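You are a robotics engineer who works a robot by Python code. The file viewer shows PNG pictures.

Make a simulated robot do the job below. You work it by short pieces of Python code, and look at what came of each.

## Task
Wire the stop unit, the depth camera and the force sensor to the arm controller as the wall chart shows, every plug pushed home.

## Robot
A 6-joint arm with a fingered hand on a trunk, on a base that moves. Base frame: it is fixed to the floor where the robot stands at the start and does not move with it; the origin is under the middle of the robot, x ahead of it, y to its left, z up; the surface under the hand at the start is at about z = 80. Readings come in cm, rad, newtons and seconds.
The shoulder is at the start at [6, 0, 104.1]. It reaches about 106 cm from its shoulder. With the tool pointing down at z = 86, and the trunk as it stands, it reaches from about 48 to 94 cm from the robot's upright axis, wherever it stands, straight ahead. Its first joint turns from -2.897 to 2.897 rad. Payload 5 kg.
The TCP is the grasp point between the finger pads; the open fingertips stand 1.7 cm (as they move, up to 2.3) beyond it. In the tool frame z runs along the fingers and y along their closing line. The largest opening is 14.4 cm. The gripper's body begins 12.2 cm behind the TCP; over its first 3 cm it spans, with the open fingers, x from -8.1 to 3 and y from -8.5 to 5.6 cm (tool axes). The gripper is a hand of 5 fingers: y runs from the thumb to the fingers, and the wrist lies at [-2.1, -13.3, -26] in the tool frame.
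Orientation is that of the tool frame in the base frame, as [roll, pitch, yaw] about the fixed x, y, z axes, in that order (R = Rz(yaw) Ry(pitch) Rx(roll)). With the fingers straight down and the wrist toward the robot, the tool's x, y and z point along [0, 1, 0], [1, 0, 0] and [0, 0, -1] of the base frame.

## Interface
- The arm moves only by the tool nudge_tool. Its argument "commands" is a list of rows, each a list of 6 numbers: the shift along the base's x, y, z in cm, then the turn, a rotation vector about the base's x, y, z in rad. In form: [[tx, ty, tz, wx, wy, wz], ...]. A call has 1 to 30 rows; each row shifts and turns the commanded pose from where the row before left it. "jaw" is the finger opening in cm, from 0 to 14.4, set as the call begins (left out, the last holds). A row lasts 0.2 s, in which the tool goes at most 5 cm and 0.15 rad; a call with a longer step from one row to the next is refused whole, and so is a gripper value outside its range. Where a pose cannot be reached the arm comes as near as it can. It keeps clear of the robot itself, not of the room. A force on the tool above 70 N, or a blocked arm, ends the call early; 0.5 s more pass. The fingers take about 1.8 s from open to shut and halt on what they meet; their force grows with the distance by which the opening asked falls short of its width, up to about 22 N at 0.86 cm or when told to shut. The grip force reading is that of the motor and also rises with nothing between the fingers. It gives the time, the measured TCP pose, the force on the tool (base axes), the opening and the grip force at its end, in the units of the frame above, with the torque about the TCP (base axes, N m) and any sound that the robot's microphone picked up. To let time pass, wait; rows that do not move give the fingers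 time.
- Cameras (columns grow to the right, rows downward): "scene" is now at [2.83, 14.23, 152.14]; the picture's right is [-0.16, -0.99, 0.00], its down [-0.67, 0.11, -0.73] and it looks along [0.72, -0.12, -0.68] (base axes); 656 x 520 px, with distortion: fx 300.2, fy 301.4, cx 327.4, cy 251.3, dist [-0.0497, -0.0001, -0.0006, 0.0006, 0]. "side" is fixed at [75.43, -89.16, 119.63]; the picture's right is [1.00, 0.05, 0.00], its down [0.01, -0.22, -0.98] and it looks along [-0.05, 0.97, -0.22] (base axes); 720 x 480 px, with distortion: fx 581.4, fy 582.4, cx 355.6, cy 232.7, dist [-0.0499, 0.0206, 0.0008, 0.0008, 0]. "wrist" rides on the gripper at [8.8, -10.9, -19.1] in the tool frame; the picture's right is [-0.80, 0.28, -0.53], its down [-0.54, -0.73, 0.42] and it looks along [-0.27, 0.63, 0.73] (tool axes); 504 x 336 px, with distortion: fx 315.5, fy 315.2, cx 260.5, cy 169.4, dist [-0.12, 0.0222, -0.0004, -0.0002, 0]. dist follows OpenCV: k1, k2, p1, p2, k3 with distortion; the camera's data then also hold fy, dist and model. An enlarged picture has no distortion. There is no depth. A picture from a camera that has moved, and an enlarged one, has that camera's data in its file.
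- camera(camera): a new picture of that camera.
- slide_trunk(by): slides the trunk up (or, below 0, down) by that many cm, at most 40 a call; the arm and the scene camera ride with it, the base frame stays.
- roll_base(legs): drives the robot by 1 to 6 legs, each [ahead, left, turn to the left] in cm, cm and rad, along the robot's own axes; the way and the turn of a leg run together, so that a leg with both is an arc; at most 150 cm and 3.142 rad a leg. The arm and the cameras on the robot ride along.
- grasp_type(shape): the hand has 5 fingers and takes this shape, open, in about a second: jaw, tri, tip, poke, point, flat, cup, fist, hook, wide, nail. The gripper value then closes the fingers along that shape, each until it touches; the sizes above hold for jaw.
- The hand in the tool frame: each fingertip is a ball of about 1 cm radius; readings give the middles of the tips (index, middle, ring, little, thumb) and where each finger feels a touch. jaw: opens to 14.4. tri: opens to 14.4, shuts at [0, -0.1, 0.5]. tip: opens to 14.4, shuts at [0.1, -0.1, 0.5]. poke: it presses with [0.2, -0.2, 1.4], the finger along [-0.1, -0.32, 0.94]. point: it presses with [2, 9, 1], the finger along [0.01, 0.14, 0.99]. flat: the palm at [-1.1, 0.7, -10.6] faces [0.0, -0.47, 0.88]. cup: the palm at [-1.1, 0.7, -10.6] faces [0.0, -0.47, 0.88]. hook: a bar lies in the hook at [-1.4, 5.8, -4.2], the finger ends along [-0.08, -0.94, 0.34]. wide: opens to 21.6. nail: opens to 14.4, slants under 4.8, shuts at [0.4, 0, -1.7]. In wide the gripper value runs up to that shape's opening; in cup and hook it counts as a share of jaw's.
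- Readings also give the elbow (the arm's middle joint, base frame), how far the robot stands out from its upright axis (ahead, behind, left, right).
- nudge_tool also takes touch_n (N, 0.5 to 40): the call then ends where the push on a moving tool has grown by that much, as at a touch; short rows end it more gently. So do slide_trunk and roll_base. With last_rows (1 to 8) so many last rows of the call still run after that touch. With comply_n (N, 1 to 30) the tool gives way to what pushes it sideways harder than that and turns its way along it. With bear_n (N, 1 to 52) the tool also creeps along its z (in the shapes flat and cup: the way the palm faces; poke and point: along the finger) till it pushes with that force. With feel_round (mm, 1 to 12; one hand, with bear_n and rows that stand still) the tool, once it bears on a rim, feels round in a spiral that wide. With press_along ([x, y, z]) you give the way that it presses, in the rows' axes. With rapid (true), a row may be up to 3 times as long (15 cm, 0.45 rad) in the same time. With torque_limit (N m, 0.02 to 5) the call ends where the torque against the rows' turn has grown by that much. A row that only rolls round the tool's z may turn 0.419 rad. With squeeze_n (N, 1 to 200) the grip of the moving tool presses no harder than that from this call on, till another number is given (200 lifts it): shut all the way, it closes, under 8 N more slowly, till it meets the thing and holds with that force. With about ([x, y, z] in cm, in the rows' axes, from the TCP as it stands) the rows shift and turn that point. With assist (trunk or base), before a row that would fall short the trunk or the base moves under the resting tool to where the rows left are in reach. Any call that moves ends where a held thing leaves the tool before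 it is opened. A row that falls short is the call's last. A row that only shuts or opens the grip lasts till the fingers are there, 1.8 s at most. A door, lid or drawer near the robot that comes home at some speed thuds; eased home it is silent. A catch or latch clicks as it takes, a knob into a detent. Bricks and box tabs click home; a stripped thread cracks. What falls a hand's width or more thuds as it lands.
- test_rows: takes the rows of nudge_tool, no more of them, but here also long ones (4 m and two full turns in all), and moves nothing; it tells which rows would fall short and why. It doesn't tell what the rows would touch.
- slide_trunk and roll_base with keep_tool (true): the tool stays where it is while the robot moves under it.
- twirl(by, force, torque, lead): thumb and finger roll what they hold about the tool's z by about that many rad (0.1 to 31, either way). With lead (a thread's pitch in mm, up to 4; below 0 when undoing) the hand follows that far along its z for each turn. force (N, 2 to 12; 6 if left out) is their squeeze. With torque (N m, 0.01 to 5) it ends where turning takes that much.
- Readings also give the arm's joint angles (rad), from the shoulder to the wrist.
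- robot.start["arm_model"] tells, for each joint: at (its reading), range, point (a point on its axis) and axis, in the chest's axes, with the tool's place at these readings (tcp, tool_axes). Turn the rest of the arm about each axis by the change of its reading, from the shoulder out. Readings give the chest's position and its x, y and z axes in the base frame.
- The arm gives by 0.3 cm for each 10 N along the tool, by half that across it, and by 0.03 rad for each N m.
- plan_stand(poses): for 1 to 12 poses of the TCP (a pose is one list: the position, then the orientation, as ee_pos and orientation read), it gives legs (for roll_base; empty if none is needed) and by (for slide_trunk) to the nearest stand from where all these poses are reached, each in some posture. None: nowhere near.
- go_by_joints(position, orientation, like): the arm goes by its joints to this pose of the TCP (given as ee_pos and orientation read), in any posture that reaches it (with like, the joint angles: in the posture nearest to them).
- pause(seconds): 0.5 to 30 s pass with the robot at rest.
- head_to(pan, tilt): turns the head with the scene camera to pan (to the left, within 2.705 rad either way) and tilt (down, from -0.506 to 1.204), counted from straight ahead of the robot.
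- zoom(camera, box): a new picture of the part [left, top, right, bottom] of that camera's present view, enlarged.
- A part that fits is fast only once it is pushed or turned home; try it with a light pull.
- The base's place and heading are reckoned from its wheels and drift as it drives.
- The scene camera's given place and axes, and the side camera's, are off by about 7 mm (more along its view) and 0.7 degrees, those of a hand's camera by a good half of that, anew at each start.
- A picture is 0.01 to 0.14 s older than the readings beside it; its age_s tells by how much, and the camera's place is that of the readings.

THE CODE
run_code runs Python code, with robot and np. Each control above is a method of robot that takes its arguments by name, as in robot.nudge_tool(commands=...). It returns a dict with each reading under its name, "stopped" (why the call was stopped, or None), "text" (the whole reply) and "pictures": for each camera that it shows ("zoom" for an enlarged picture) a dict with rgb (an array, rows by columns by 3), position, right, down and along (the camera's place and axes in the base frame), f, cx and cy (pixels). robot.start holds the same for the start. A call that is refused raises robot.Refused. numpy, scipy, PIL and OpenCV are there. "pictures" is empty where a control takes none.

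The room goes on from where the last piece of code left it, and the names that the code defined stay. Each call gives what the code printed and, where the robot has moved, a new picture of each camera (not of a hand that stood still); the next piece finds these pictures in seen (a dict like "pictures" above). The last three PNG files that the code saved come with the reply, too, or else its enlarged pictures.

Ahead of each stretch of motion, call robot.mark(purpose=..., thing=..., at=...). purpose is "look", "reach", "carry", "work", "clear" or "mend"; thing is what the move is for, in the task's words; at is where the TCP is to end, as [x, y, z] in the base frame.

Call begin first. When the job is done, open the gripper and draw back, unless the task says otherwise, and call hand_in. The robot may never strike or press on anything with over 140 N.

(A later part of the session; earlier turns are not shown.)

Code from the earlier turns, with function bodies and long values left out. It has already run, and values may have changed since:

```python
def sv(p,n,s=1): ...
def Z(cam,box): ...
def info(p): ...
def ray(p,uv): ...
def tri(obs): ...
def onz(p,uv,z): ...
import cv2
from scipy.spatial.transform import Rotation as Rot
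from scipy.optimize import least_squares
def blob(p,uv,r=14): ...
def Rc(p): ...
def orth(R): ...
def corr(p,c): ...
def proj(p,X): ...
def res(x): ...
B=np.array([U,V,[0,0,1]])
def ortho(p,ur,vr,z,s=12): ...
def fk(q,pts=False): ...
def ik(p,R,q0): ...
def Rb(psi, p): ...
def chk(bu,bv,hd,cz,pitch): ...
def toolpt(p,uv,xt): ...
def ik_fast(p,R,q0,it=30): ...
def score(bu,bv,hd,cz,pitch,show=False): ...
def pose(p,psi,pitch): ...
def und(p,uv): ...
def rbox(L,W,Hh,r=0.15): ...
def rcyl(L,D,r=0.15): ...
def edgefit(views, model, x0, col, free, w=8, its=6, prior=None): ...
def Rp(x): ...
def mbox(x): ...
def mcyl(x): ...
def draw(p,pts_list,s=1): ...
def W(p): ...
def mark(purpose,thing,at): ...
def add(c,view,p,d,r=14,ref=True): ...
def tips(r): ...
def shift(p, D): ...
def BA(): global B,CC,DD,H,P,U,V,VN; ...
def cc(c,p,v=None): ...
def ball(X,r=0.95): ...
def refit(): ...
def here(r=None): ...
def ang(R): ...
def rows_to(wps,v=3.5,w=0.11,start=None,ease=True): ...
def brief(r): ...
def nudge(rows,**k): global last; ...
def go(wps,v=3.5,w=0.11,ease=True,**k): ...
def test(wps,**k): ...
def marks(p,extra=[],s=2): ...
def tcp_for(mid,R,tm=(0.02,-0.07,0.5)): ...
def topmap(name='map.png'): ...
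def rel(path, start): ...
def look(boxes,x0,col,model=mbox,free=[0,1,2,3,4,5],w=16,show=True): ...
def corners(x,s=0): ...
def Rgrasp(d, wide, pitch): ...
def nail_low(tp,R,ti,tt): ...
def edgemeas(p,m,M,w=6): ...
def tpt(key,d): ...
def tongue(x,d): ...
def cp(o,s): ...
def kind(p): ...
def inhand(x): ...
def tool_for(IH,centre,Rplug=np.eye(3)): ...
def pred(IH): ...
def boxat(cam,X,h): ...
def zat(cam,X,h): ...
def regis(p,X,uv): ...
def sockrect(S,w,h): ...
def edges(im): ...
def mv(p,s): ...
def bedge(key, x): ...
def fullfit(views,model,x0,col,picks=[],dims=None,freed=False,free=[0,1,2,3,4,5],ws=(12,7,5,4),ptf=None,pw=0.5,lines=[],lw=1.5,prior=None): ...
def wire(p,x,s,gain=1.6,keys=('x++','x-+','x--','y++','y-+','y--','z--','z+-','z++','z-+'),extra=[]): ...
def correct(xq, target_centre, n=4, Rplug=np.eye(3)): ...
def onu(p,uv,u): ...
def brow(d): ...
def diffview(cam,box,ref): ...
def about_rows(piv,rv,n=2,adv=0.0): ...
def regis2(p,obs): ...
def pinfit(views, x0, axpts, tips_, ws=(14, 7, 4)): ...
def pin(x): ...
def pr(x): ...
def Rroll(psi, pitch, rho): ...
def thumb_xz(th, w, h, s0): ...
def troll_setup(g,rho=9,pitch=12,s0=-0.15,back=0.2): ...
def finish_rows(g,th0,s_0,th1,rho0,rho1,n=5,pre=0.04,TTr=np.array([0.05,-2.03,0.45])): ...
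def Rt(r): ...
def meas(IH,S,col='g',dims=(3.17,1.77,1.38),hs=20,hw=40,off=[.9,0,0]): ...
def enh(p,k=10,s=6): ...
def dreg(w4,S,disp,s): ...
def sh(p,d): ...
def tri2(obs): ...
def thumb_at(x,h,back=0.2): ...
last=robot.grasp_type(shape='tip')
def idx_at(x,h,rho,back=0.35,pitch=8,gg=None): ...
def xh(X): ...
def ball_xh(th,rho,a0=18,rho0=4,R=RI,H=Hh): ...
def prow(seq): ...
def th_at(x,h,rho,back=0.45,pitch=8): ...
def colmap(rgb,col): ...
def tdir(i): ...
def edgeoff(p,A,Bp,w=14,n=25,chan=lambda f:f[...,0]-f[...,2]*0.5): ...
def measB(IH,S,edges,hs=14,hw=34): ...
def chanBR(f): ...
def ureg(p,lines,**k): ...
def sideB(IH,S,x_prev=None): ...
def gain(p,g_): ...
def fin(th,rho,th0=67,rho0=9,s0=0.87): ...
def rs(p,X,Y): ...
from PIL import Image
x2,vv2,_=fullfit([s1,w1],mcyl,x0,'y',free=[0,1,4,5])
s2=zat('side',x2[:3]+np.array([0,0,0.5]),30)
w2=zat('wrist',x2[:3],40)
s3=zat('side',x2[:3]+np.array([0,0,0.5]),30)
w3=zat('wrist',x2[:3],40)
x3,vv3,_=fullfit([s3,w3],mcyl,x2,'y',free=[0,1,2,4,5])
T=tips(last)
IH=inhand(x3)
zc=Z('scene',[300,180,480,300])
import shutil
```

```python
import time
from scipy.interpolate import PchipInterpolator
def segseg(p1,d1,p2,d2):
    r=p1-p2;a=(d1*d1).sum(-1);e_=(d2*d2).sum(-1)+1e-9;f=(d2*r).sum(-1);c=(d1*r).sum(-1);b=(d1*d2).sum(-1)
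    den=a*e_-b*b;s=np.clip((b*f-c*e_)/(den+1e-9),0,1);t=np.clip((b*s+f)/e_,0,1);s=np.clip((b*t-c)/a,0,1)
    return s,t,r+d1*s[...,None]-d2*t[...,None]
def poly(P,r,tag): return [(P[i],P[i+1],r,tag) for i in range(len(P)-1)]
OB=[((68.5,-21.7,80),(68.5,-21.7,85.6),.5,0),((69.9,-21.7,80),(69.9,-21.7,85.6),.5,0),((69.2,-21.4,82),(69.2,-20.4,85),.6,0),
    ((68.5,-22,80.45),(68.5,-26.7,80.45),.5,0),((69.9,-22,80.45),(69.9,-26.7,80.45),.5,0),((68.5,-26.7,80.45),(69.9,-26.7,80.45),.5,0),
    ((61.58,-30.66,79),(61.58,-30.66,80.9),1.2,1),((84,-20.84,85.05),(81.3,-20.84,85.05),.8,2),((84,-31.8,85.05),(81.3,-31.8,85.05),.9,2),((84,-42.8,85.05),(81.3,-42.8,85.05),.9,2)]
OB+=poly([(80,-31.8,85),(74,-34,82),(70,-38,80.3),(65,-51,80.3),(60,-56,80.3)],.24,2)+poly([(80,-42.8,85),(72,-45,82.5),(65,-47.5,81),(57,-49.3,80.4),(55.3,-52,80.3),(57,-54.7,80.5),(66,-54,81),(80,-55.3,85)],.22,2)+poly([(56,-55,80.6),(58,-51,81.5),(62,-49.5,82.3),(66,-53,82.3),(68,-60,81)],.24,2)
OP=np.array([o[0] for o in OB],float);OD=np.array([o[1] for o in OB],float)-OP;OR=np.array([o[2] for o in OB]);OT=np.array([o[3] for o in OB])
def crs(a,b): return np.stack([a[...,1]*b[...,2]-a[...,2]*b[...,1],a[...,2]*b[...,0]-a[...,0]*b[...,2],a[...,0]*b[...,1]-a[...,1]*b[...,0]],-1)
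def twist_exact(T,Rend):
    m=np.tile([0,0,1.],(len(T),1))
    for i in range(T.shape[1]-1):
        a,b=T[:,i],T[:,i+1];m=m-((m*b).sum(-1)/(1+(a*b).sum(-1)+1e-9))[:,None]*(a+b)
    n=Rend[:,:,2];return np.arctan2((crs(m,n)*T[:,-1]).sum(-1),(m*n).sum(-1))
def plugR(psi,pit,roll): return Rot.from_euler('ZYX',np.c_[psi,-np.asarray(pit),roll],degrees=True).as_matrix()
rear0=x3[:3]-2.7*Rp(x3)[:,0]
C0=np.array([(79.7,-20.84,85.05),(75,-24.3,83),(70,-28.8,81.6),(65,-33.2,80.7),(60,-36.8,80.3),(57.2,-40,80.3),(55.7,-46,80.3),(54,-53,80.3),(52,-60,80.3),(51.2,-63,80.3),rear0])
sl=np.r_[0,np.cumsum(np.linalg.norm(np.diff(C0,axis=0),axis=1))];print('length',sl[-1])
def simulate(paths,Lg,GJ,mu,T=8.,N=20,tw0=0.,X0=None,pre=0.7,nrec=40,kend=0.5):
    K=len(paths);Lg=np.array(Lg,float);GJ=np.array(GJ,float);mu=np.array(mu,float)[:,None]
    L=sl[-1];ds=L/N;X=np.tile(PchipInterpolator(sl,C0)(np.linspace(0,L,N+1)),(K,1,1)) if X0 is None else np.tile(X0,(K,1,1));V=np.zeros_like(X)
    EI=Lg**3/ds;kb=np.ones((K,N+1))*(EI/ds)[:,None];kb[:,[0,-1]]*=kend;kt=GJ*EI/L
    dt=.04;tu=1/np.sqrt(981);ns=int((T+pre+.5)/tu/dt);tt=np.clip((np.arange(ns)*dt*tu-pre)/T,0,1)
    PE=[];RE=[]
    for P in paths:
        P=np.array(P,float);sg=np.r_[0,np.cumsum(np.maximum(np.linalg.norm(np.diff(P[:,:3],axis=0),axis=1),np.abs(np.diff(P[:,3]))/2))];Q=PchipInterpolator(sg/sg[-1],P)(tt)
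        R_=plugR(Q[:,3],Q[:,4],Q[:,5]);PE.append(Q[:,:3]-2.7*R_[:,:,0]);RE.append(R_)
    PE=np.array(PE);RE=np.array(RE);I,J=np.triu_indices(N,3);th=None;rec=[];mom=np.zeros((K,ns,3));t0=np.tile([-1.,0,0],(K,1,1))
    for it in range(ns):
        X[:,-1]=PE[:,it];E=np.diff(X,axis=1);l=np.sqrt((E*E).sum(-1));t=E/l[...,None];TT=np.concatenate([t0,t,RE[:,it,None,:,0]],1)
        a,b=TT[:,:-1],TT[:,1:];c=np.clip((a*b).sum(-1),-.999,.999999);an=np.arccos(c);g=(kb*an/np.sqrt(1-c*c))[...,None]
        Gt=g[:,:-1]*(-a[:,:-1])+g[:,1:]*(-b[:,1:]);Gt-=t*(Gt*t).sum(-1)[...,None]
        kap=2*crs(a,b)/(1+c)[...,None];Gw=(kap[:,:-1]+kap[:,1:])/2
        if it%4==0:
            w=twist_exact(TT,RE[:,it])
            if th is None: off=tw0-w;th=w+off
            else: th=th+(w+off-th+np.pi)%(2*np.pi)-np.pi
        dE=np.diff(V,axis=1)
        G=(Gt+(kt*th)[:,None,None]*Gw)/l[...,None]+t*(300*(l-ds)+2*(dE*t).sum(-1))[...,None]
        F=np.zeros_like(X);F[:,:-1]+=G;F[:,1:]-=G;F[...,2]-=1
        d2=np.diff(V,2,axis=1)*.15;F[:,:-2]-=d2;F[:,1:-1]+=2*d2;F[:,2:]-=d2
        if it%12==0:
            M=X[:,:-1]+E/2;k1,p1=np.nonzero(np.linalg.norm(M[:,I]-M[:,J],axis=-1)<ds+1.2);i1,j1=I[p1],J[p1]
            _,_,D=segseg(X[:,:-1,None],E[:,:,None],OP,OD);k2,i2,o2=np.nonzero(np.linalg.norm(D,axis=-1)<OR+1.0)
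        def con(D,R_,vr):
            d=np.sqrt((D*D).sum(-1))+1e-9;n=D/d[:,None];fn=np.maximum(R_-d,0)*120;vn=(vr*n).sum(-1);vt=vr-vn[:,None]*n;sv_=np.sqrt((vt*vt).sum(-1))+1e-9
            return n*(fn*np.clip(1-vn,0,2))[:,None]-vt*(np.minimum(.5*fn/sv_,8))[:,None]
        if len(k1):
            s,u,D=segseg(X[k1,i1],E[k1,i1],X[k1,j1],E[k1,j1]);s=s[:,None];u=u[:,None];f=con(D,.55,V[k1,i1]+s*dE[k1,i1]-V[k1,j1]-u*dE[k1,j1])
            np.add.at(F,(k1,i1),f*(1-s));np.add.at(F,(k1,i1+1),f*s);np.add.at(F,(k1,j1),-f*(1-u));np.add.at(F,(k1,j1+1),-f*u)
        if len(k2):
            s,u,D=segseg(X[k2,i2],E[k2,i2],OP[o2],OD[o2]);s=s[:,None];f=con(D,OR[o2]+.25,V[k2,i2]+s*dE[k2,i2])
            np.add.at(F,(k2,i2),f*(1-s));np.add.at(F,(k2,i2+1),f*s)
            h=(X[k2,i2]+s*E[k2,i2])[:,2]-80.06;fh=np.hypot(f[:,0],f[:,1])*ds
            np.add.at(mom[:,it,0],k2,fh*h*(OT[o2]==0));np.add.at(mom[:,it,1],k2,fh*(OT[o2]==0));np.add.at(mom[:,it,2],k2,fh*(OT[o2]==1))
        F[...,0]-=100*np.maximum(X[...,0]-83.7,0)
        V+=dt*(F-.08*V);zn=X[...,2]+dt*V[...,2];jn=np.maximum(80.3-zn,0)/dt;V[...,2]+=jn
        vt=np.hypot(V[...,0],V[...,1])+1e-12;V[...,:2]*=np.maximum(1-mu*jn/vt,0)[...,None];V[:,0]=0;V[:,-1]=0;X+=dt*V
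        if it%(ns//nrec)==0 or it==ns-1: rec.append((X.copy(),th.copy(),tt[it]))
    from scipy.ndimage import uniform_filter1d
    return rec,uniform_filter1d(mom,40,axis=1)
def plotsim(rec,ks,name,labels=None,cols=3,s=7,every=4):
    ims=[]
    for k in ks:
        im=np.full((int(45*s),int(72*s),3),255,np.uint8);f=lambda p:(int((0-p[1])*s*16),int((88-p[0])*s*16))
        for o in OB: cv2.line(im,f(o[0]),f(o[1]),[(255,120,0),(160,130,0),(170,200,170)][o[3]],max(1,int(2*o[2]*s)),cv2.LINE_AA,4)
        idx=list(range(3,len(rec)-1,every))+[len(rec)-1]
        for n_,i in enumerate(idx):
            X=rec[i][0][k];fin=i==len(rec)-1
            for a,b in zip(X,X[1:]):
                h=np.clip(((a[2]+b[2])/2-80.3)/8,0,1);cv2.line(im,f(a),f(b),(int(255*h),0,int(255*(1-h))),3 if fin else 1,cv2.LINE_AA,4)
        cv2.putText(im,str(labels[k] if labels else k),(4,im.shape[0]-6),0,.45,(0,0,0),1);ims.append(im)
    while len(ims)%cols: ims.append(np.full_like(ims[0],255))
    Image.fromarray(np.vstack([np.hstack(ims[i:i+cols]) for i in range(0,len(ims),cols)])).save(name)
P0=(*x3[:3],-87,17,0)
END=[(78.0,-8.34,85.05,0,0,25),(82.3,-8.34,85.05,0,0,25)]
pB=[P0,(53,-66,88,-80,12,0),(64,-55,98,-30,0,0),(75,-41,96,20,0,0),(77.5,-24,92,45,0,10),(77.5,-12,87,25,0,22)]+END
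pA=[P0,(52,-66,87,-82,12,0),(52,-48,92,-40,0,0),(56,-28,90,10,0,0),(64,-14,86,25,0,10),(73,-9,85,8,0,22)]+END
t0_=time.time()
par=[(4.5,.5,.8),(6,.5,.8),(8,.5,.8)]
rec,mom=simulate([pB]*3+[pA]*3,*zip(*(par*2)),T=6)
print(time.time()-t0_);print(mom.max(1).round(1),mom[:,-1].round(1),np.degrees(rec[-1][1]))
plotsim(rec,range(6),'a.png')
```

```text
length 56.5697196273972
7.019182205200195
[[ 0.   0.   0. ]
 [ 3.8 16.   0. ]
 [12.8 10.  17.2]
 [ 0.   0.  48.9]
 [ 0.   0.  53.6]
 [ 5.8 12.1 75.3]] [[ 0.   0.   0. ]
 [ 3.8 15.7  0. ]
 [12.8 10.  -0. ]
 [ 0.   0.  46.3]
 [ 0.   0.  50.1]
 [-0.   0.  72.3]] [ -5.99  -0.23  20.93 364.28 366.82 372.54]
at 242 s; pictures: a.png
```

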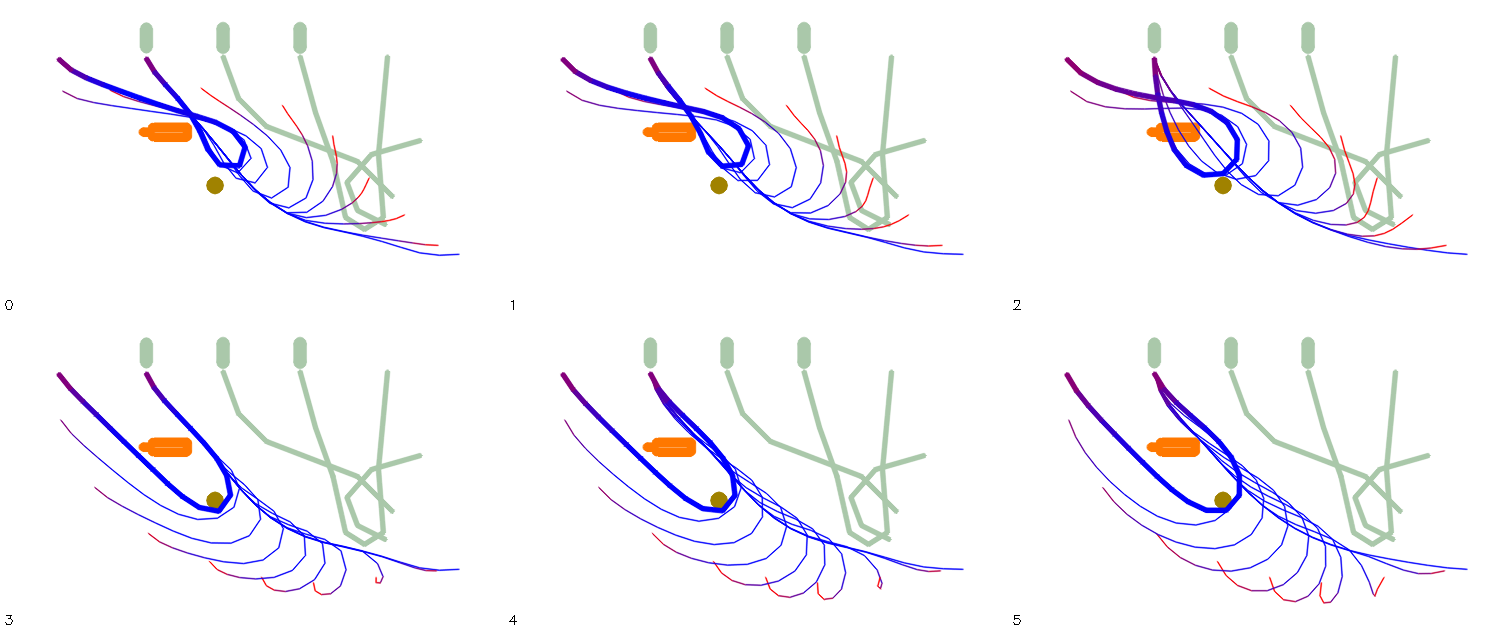

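```python
pB1=pB
pB2=[P0,(54,-67,89,-78,12,0),(63,-65,99,-50,0,0),(74,-56,100,0,0,0),(77.5,-40,96,35,0,5),(77.5,-24,92,45,0,10),(77.5,-12,87,25,0,22)]+END
pB3=[P0,(53,-66,90,-80,12,0),(62,-57,102,-35,0,0),(74,-42,104,15,0,0),(77.5,-24,100,35,0,10),(77.5,-11,91,20,0,22)]+END
pB4=[P0,(54,-67,89,-78,12,0),(62,-64,98,-50,0,0),(72,-54,97,0,0,0),(76.5,-40,92,35,0,5),(77.5,-24,89,45,0,10),(77.5,-12,86,25,0,22)]+END
par=[(4.5,.5,.8),(6,.5,.8),(6,1.0,.4),(7.5,.5,.8),(7.5,.1,.5)]
allp=[pB1,pB2,pB3,pB4]
t0_=time.time()
rec,mom=simulate([p_ for p_ in allp for _ in par],*zip(*(par*4)),T=6)
print(time.time()-t0_);print(mom.max(1).round(1).reshape(4,-1))
plotsim(rec,range(20),'a.png',cols=5,s=4.5)
```

```text
10.783751010894775
[[ 0.   0.   0.   3.8 16.   0.   4.3 17.8  0.  10.4 11.1 11.1 12.4 10.5 10.4]
 [ 0.   0.   0.   2.7 11.3  0.   3.7 15.5  0.   9.   8.2  0.   8.4  8.9  0. ]
 [ 0.   0.   0.   3.2 13.4  0.   3.6 14.5  0.   8.9 10.   0.   9.1  9.8  0. ]
 [ 0.   0.   0.   3.4 14.1  0.   4.2 17.3  0.  13.3 14.   0.  12.7 10.   0. ]]
at 242 s; pictures: a.png
```

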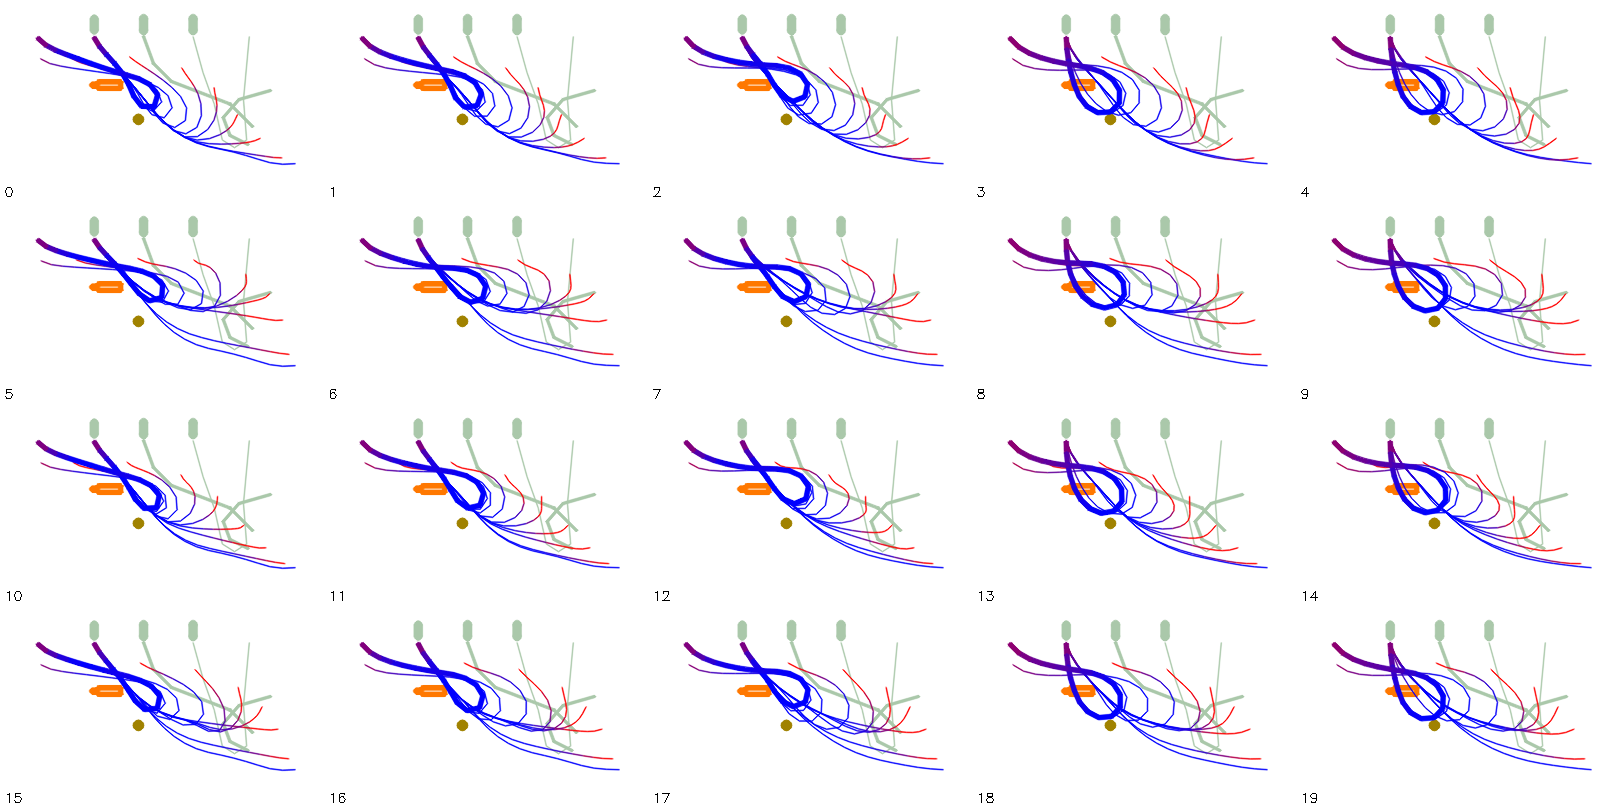

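```python
def wp(q,IH_=None): return tool_for(IH_ or IH,q[:3],plugR([q[3]],[q[4]],[q[5]])[0])
path1=[(52.3,-67.3,85,-85,16,0),(54,-65,92,-74,11,0),(62,-57,101,-35,3,0),(73,-43,103,12,0,2),(77,-29,100.5,30,0,8)]
path2=[(77.3,-18,96,28,0,16),(77.3,-10.5,89.5,14,0,23),(77.5,-8.34,85.6,0,0,25)]
W1=[wp(q) for q in path1];W2=[wp(q) for q in path2]
for a,b in W1+W2: print(a,ang(b),'cam',a+b@np.array([8.8,-10.9,-19.1]),'wrist',a+b@np.array([-2.1,-13.3,-26]))
print(len(rows_to(W1)))
test(W1)
test(W1[1:]+W2+[wp((82.4,-8.34,85.05,0,0,25))],v=4.8,w=0.14) if False else None
```

```text
[ 52.26 -66.96  85.64] [-86.91  29.74  -0.33] cam [ 62.93 -64.55 106.65] wrist [ 64.62 -51.55 107.25]
[ 53.91 -64.73  92.67] [-75.93  24.74  -0.17] cam [ 64.43 -62.09 113.73] wrist [ 63.64 -49.1  115.44]
[ 61.84 -56.9  101.7 ] [-36.93  16.74   0.1 ] cam [ 70.75 -49.91 122.51] wrist [ 62.26 -40.52 125.97]
[ 72.86 -43.06 103.71] [10.07 13.68 -1.79] cam [ 75.03 -32.27 124.68] wrist [ 62.6  -32.17 128.88]
[ 76.92 -29.17 101.2 ] [28.06 13.48 -7.79] cam [ 76.78 -20.17 123.11] wrist [ 65.15 -24.32 127.57]
[ 77.26 -18.25  96.68] [ 26.    13.19 -15.79] cam [ 78.9  -12.02 119.47] wrist [ 67.44 -16.32 124.2 ]
[ 77.22 -10.81  90.15] [ 11.91  12.93 -22.78] cam [ 81.    -7.89 113.35] wrist [ 68.98  -9.86 118.23]
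[77.35 -8.65 86.24] [ -2.12  12.85 -24.78] cam [ 81.72  -7.54 109.49] wrist [ 69.58  -6.71 114.4 ]
24
every row is in reach
fingertips at the last pose, as now bent (base frame): [[81.9, 15.5, 100.5], [79.5, 13.2, 108.6], [78.0, 11.2, 109.1], [77.1, 9.7, 109.5], [79.1, 17.0, 101.0]]
at 242 s; pictures: scene, wrist, side
```

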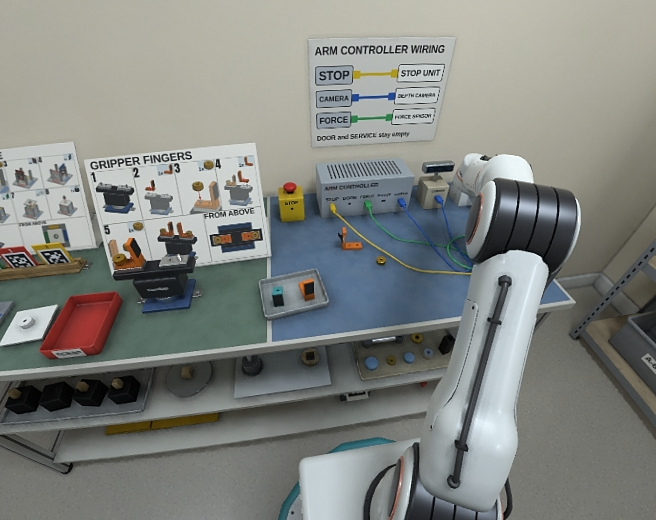

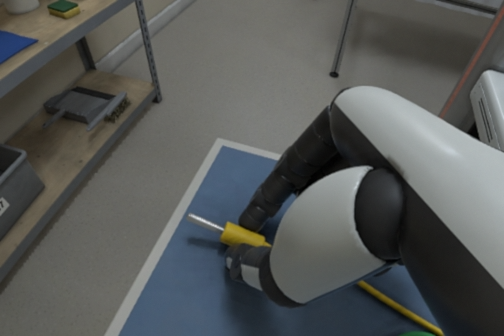

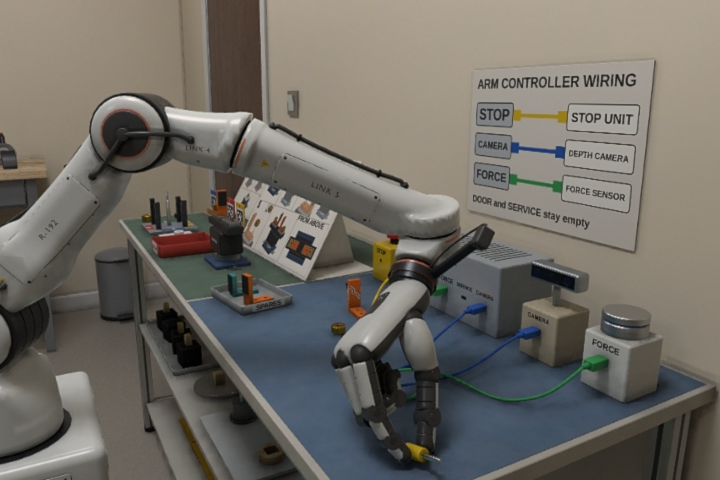

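```python
cur=here();rows=[]
for a,b in W1+W2+[wp((82.4,-8.34,85.05,0,0,25))]:
    rows.append(np.r_[(a-cur[0])@B,Rot.from_matrix(b@cur[1].T).as_rotvec()@B].tolist());cur=(a,b)
tr=robot.test_rows(commands=rows)['text'];print(tr)
if tr.startswith('every row'):
    mark('carry','yellow plug to the stop unit',W2[-1][0])
    go(W1)
    print(last['text'])
```

```text
every row is in reach
fingertips at the last pose, as now bent (base frame): [[75.0, 35.4, 84.6], [73.0, 32.5, 92.6], [70.8, 31.4, 93.2], [69.3, 30.5, 93.6], [73.5, 37.8, 86.0]]
t 247.2 stop None | p [ 76.98 -28.93 101.16] ang [27.89 13.3  -7.62] F [-0.14 -0.03  0.1 ] w 1.3 gf 7.9
   tips [0.11, 1.55, 0.48] [0.08, -1.7, 0.39] q [0.017, 0.321, 0.0, 1.196, -0.787, 1.431, 0.812]
   > touch: [[0.04, 0.67, 0.72], -, -, -, [0.02, -0.74, 0.58]]
   > joints allow a turn about the tool's z of: [0.698, -2.443]
t: 247.2
ee_pos: [80.63, 16.19, 101.16]
orientation: [-3.005, -0.23, 1.013]
ft_force: [-0.1, -0.1, 0.1]
moment: [0.01, 0.02, 0.01]
gripper_width: 1.3
grasp_force: 7.9
shape: tip
fingertips: [[0.11, 1.55, 0.48], [-1.26, -0.27, -8.41], [-3.5, -0.57, -9.33], [-5.2, -0.7, -10.14], [0.08, -1.7, 0.39]]
touch: [[0.04, 0.67, 0.72], -, -, -, [0.02, -0.74, 0.58]]
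joint angles: [0.017, 0.321, 0.0, 1.196, -0.787, 1.431, 0.812]
elbow: [32.65, -6.91, 121.65]
joints allow a turn about the tool's z of: [0.698, -2.443]
trunk travel left (down, up): [-30.1, 28.9]
robot x, y, heading: [14.91, -17.94, 0.553]
stands out: [77.2, 31.9, 31.9, 31.9]
chest position: [15.18, -17.68, 89.11]
chest axes: [[0.8473, 0.5312, -0.0013], [-0.5312, 0.8473, -0.0003], [0.0009, 0.0009, 1.0]]
head pan, tilt: [-0.159, 0.75]
at 247 s; pictures: scene, wrist, side
```

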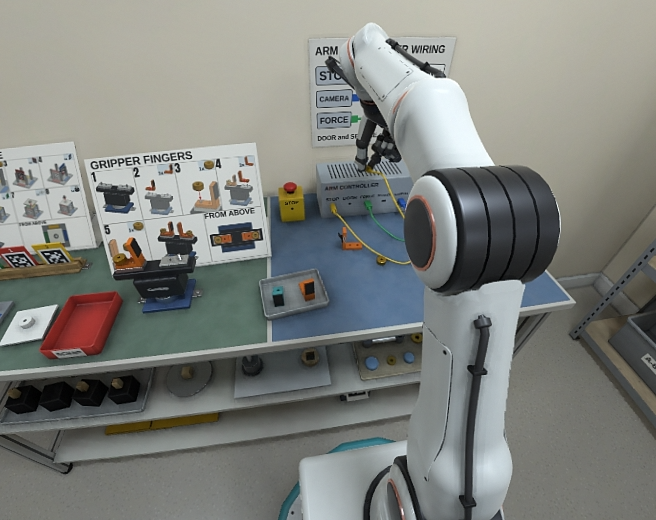

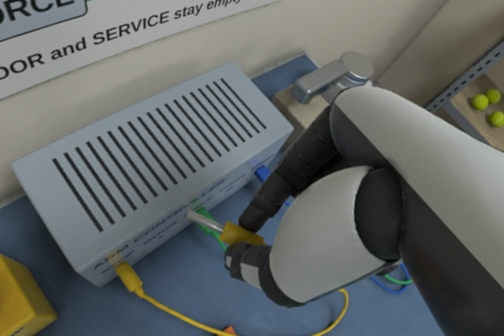

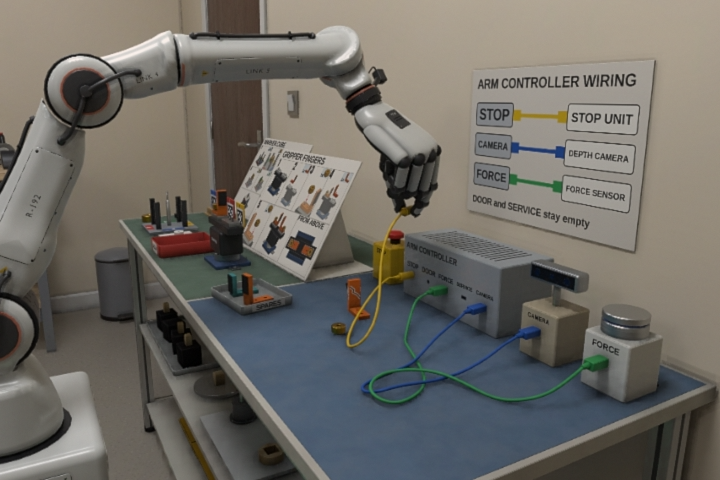

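```python
za=Z('side',[290,190,470,370]); zb=Z('scene',[310,160,450,280]); zw=Z('wrist',[100,200,400,336])
sv(gain(za,1.4),'a.png',2); sv(zb,'b.png',2); sv(gain(zw,1.3),'c.png',2)
print(za['rgb'].shape,zb['rgb'].shape,zw['rgb'].shape)
```

```text
(482, 720, 3) (521, 656, 3) (332, 504, 3)
at 247 s; pictures: a.png, b.png, c.png
```

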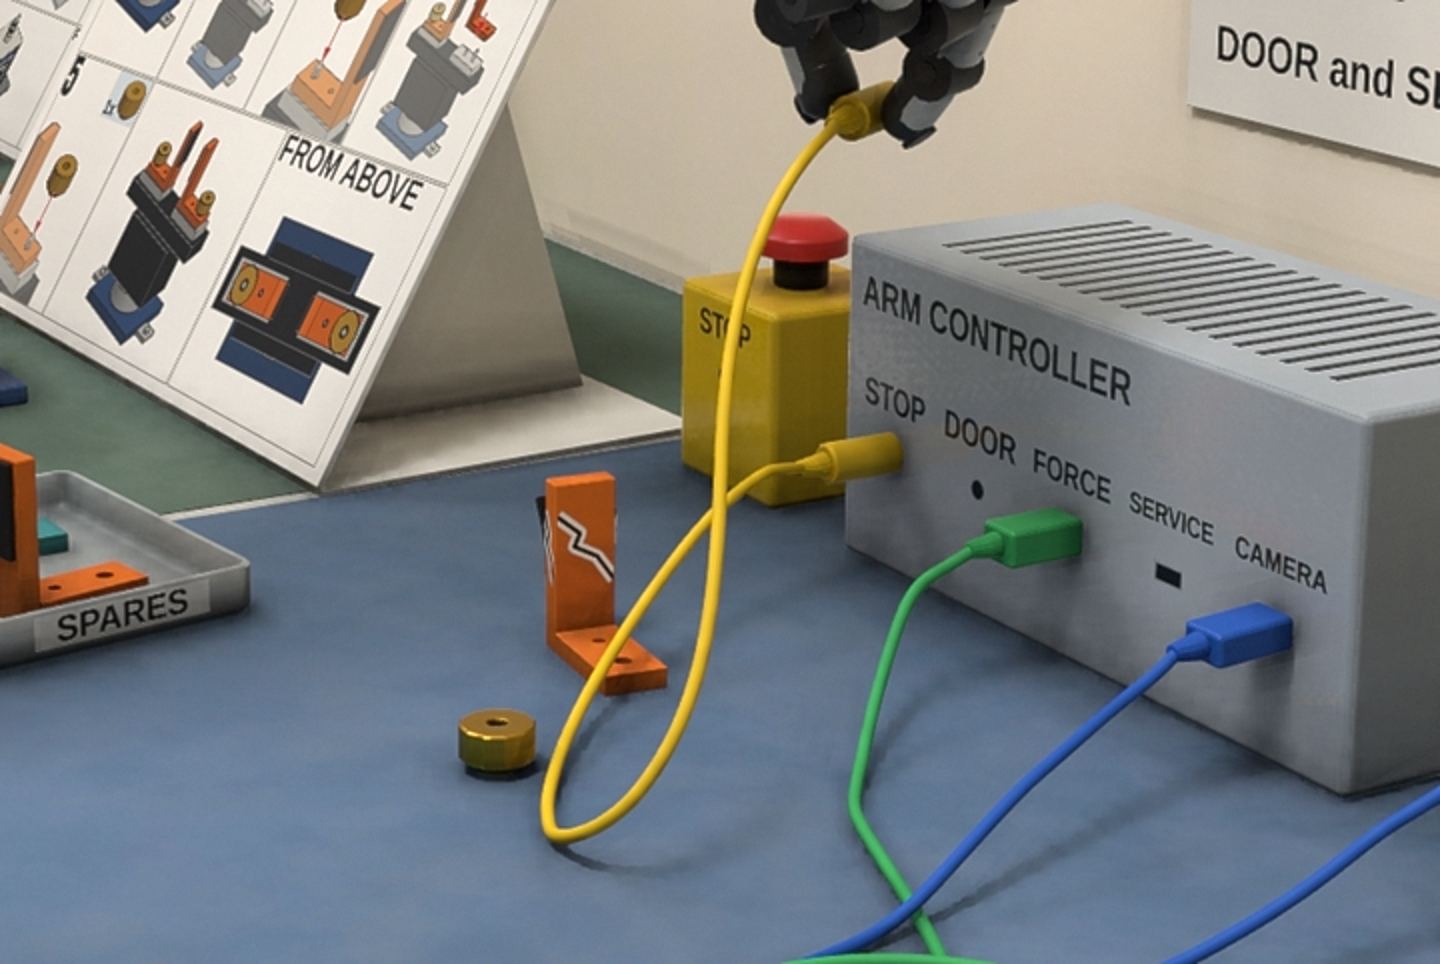

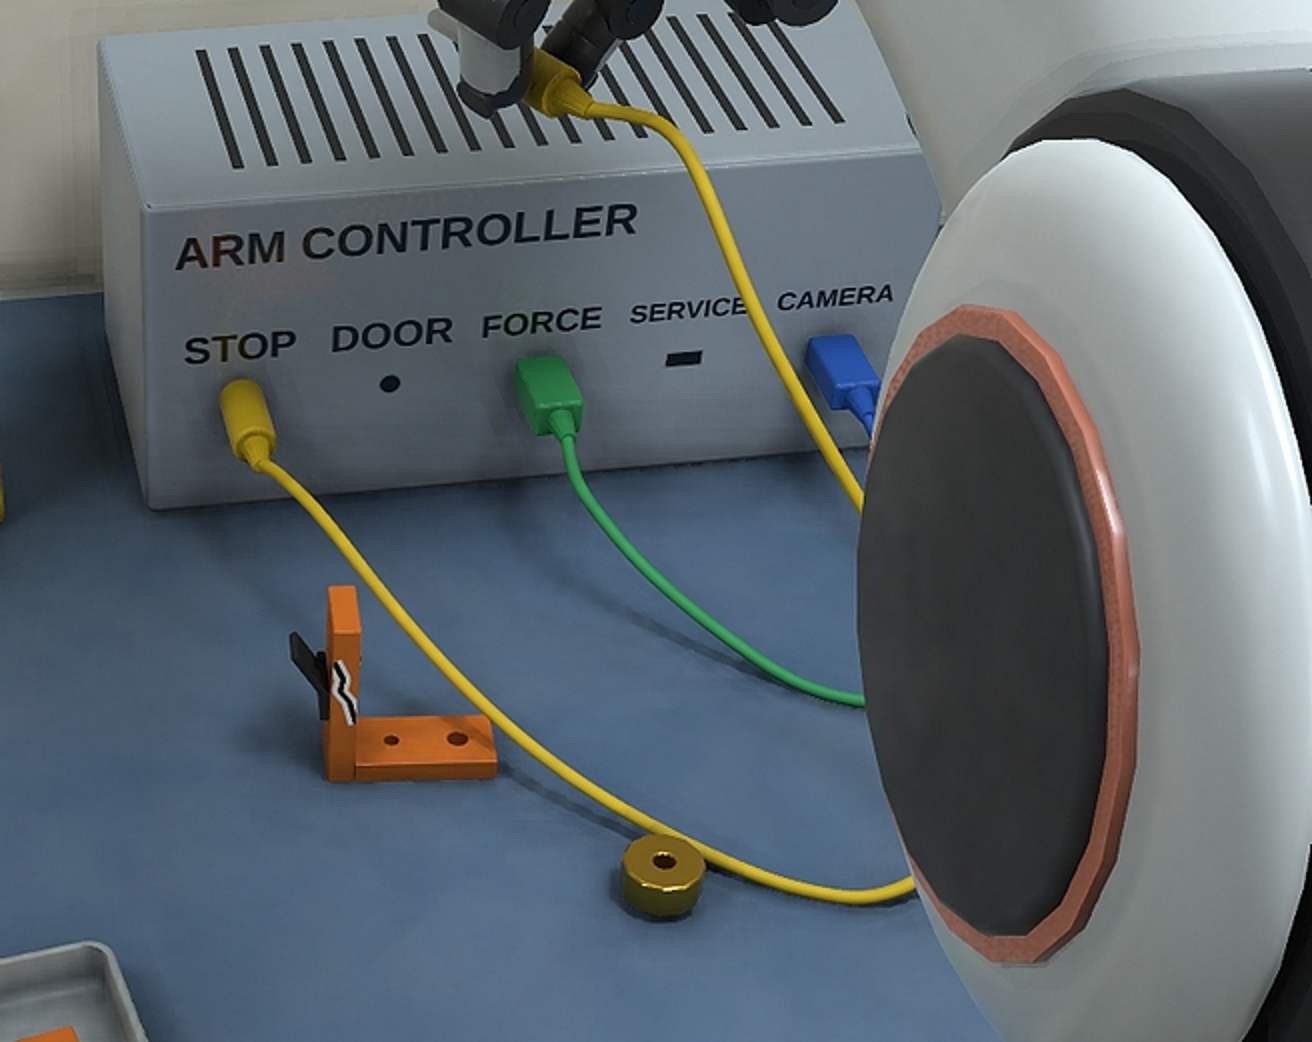

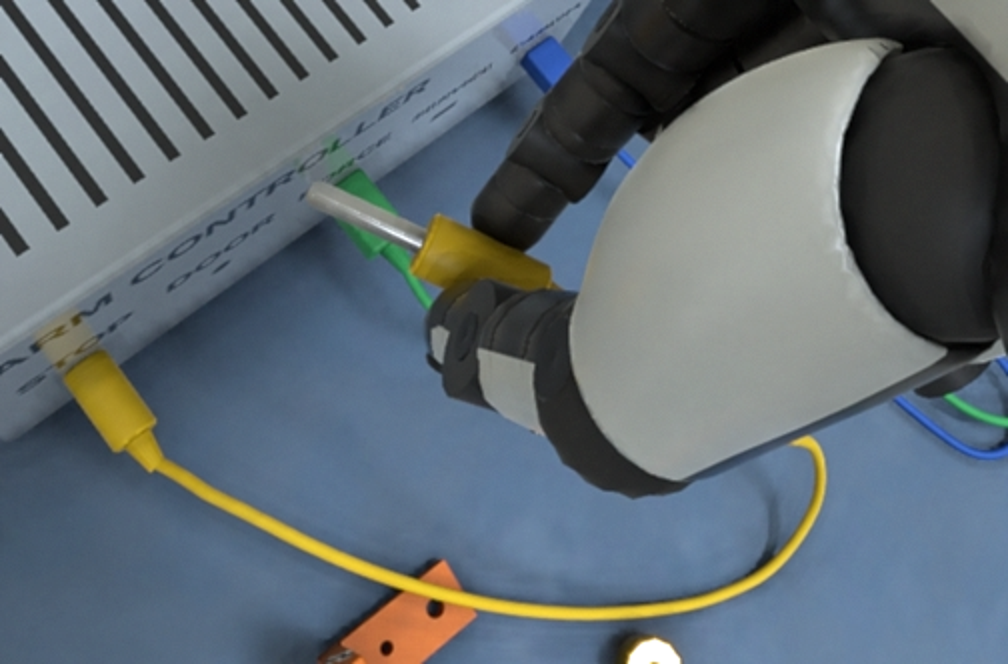

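```python
obsC=[(cc('side',za),[(810,462),(770,472),(730,497),(690,545),(650,595),(610,655),(575,715),(550,780),(548,820),(565,836),(600,825),(640,790),(680,725),(705,650),(717,550),(722,450),(735,330),(760,240),(800,165),(832,128)]),
(cc('scene',zb),[(265,465),(310,505),(360,570),(420,640),(490,712),(570,775),(650,825),(740,868),(820,892),(870,897),(910,885),(862,505),(800,390),(740,275),(700,180),(665,125),(630,113),(595,108)]),
(cc('wrist',zw),[(160,465),(220,502),(300,542),(400,582),(500,606),(600,614),(700,603),(770,570),(810,520),(822,475),(805,442)])]
def cdist(X,obs):
    out=[]
    for p_,pts in obs:
        Q=proj(p_,X@B);pts=(np.array(pts)+.5)/2-.5;d=Q[1:]-Q[:-1];t=np.clip(((pts[:,None]-Q[:-1])*d).sum(-1)/(d*d).sum(-1),0,1)
        D=np.linalg.norm(pts[:,None]-Q[:-1]-t[...,None]*d,axis=-1);j=D.argmin(1)
        rng=np.linalg.norm(X@B-p_['position'],axis=1)[j];out.append(D.min(1)*rng/p_['f'])
    return np.concatenate(out)
import itertools
res=[]
pth=[P0]+path1
t0_=time.time()
for kend in (0.3,1.0):
    par=list(itertools.product((6,7,8.2,9.5),(.15,.8),(.4,.9),(-2,0,2)))
    a_=np.array(par)
    rec,mom=simulate([pth]*len(par),a_[:,0],a_[:,1],a_[:,2],T=4.6,tw0=a_[:,3],kend=kend)
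    for k in range(len(par)):
        res.append((np.sqrt((cdist(rec[-1][0][k],obsC)**2).mean()),kend,*par[k],rec[-1][1][k],rec[-1][0][k]))
res.sort(key=lambda r:r[0]);print(time.time()-t0_)
for r in res[:14]: print(np.round(r[:7],2))
Xb=res[0][-1]
ims=[draw(gain(p_,1.3),[[a@B] for a in Xb],1) for p_,_ in obsC]
Image.fromarray(ims[0]).save('a.png');Image.fromarray(ims[1]).save('b.png')
print(Xb.round(1))
```

```text
21.55856990814209
[ 1.    1.    9.5   0.8   0.9  -2.    0.15]
[ 1.01  1.    9.5   0.15  0.9  -2.    0.17]
[1.02 1.   9.5  0.15 0.9  0.   2.14]
[1.05 1.   9.5  0.15 0.9  2.   4.1 ]
[1.13 1.   9.5  0.8  0.9  0.   1.95]
[ 1.19  1.    9.5   0.8   0.4  -2.    0.1 ]
[ 1.19  1.    9.5   0.15  0.4  -2.    0.12]
[1.22 1.   9.5  0.15 0.4  0.   2.08]
[ 1.24  1.    8.2   0.8   0.9  -2.   -0.2 ]
[1.25 1.   9.5  0.15 0.4  2.   4.04]
[ 1.27  1.    7.    0.8   0.9  -2.   -0.6 ]
[ 1.28  1.    7.    0.15  0.9  -2.   -0.65]
[ 1.28  1.    8.2   0.15  0.9  -2.   -0.23]
[1.3  1.   7.   0.15 0.9  0.   1.32]
[[ 79.7 -20.8  85. ]
 [ 77.  -21.4  84.4]
 [ 74.4 -22.3  83.5]
 [ 72.1 -23.5  82.5]
 [ 69.8 -25.   81.7]
 [ 67.7 -26.7  81. ]
 [ 65.7 -28.7  80.5]
 [ 63.9 -30.9  80.3]
 [ 62.5 -33.3  80.3]
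 [ 61.5 -35.9  80.7]
 [ 61.1 -38.5  81.9]
 [ 61.5 -40.4  83.8]
 [ 62.5 -41.4  86.3]
 [ 63.8 -41.3  88.8]
 [ 65.2 -40.5  91.1]
 [ 66.6 -39.1  93.2]
 [ 67.9 -37.5  95.1]
 [ 69.3 -35.7  96.8]
 [ 70.8 -33.9  98.4]
 [ 72.6 -32.1  99.7]
 [ 74.7 -30.4 100.5]]
at 247 s; pictures: a.png, b.png
```

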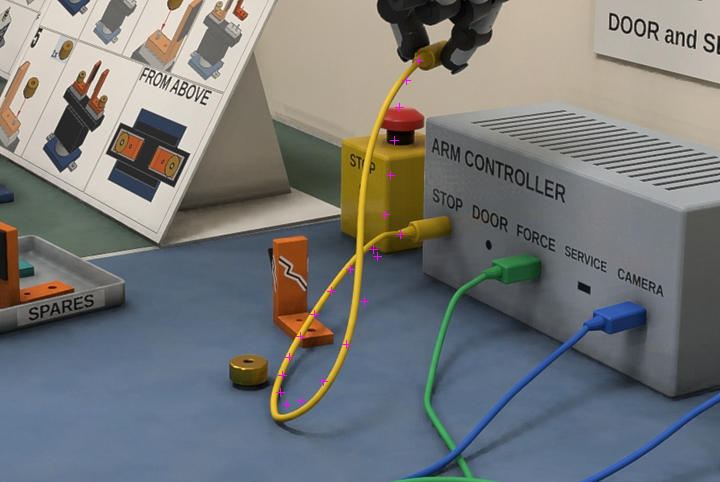

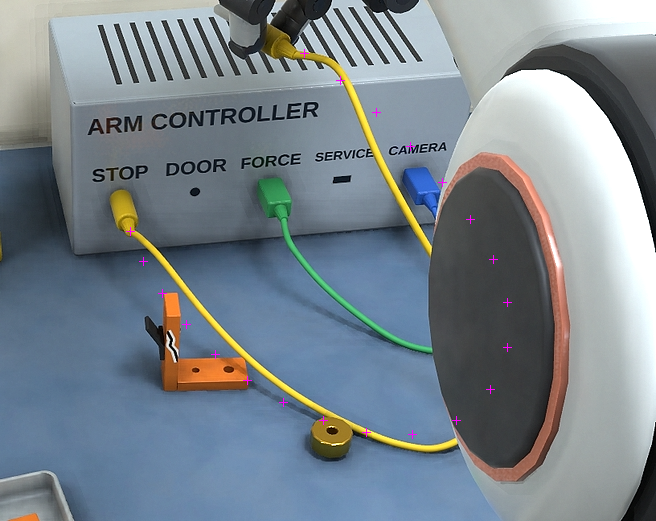

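```python
# the cord's present shape from the three views
def shapefit(obs,X0,a,b):
    def f(y):
        X=np.vstack([a,y.reshape(-1,3),b]);l=np.linalg.norm(np.diff(X,axis=0),axis=1)
        return np.r_[cdist(X,obs)*2,(l-l.mean())*3,np.diff(X,2,axis=0).ravel()*.25,np.minimum(X[:,2]-80.3,0)*5]
    s=least_squares(f,X0[1:-1].ravel());X=np.vstack([a,s.x.reshape(-1,3),b]);print('rms',np.sqrt((cdist(X,obs)**2).mean()),'L',np.linalg.norm(np.diff(X,axis=0),axis=1).sum());return X
Xr=shapefit(obsC,Xb,Xb[0],Xb[-1]);print(Xr.round(1))
Pn=path1[-1]
c1=[Pn]+path2+END
c2=[Pn,(78,-26,94,45,0,12),(78.3,-21,89,50,0,18),(78,-13,86.5,30,0,22)]+END
c3=[Pn,(77.5,-18,101,30,0,15),(77.5,-9.5,96,20,0,22),(77.5,-8.4,89,8,0,25)]+END
c4=[Pn,(70,-24,102,20,0,10),(63,-15,98,10,0,15),(65,-10,89,10,0,20),(73,-8.6,85.5,3,0,25)]+END
par=[(7,.15,.9,0),(7,.8,.9,-1),(8.2,.5,.6,0),(9.5,.15,.9,1),(9.5,.8,.9,0)]
a_=np.array(par*4)
rec,mom=simulate([c for c in (c1,c2,c3,c4) for _ in par],a_[:,0],a_[:,1],a_[:,2],T=4,tw0=a_[:,3],X0=Xr,kend=.3,pre=.5)
print(mom.max(1).round(0).reshape(4,-1))
plotsim(rec,range(20),'a.png',cols=5,s=4.5)
```

```text
rms 0.09110318108547769 L 57.233300784700795
[[ 79.7 -20.8  85. ]
 [ 77.  -21.9  85.4]
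 [ 74.5 -23.   84.7]
 [ 72.2 -24.4  83.7]
 [ 69.9 -25.8  82.7]
 [ 67.7 -27.5  81.9]
 [ 65.6 -29.3  81.3]
 [ 63.7 -31.4  80.8]
 [ 61.9 -33.6  80.5]
 [ 60.5 -36.1  80.3]
 [ 60.  -38.8  81. ]
 [ 61.3 -40.5  82.9]
 [ 63.  -40.4  85.2]
 [ 64.4 -39.4  87.5]
 [ 65.5 -37.9  89.7]
 [ 66.5 -36.5  91.9]
 [ 67.5 -35.2  94.2]
 [ 68.9 -33.8  96.4]
 [ 70.6 -32.8  98.5]
 [ 72.6 -32.2 100.4]
 [ 74.7 -30.4 100.5]]
[[ 7.  7.  8.  7.  7.  7. 12.  9.  4.  9.  9.  0.  9.  9.  0.]
 [ 7.  7.  6.  7.  7.  5. 14. 11.  8. 14. 10.  0. 13.  9.  0.]
 [11. 10.  6. 13. 11.  5. 19. 14.  4. 21. 15.  0.  9.  9.  0.]
 [10.  9. 60. 10.  9. 61. 11. 10. 72. 11. 10. 80.  9.  9. 93.]]
at 247 s; pictures: a.png
```

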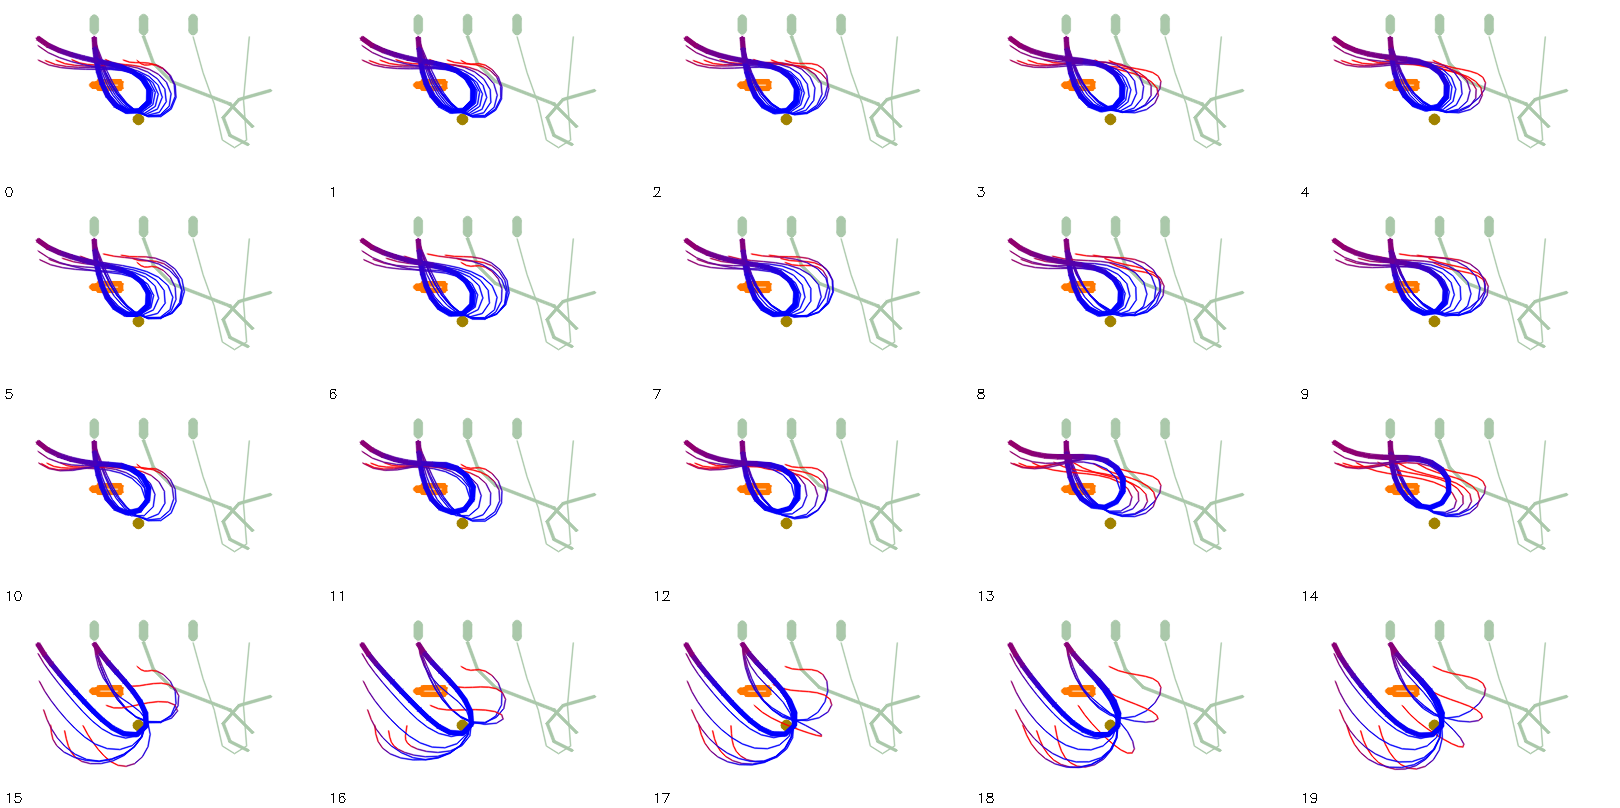

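```python
path2=[(77.3,-24.5,96,33,0,12),(77.3,-19.5,91.5,31,0,17),(77.4,-14.5,88.5,23,0,21)]
W2=[wp(q) for q in path2]
mark('carry','yellow plug to the stop unit',wp((77.5,-8.34,85.1,0,0,25))[0])
go(W2,v=2.5)
za=Z('side',[290,190,470,370]); zb=Z('scene',[270,160,410,280])
sv(gain(za,1.4),'a.png',2); sv(zb,'b.png',2)
```

```text
t 249.7 stop None | p [ 77.36 -14.88  89.23] ang [ 21.44  13.52 -20.98] F [-0.15 -0.61 -0.5 ] w 1.48 gf 8.1
   tips [0.11, 1.55, 0.48] [0.08, -1.7, 0.39] q [-0.141, 0.433, 0.0, 1.29, -0.649, 1.388, 1.133]
   > touch: [[0.09, 0.74, 0.76], -, -, -, [0.02, -0.84, 0.62]]
   > joints allow a turn about the tool's z of: [0.698, -1.047]
at 250 s; pictures: scene, wrist, side, a.png, b.png
```

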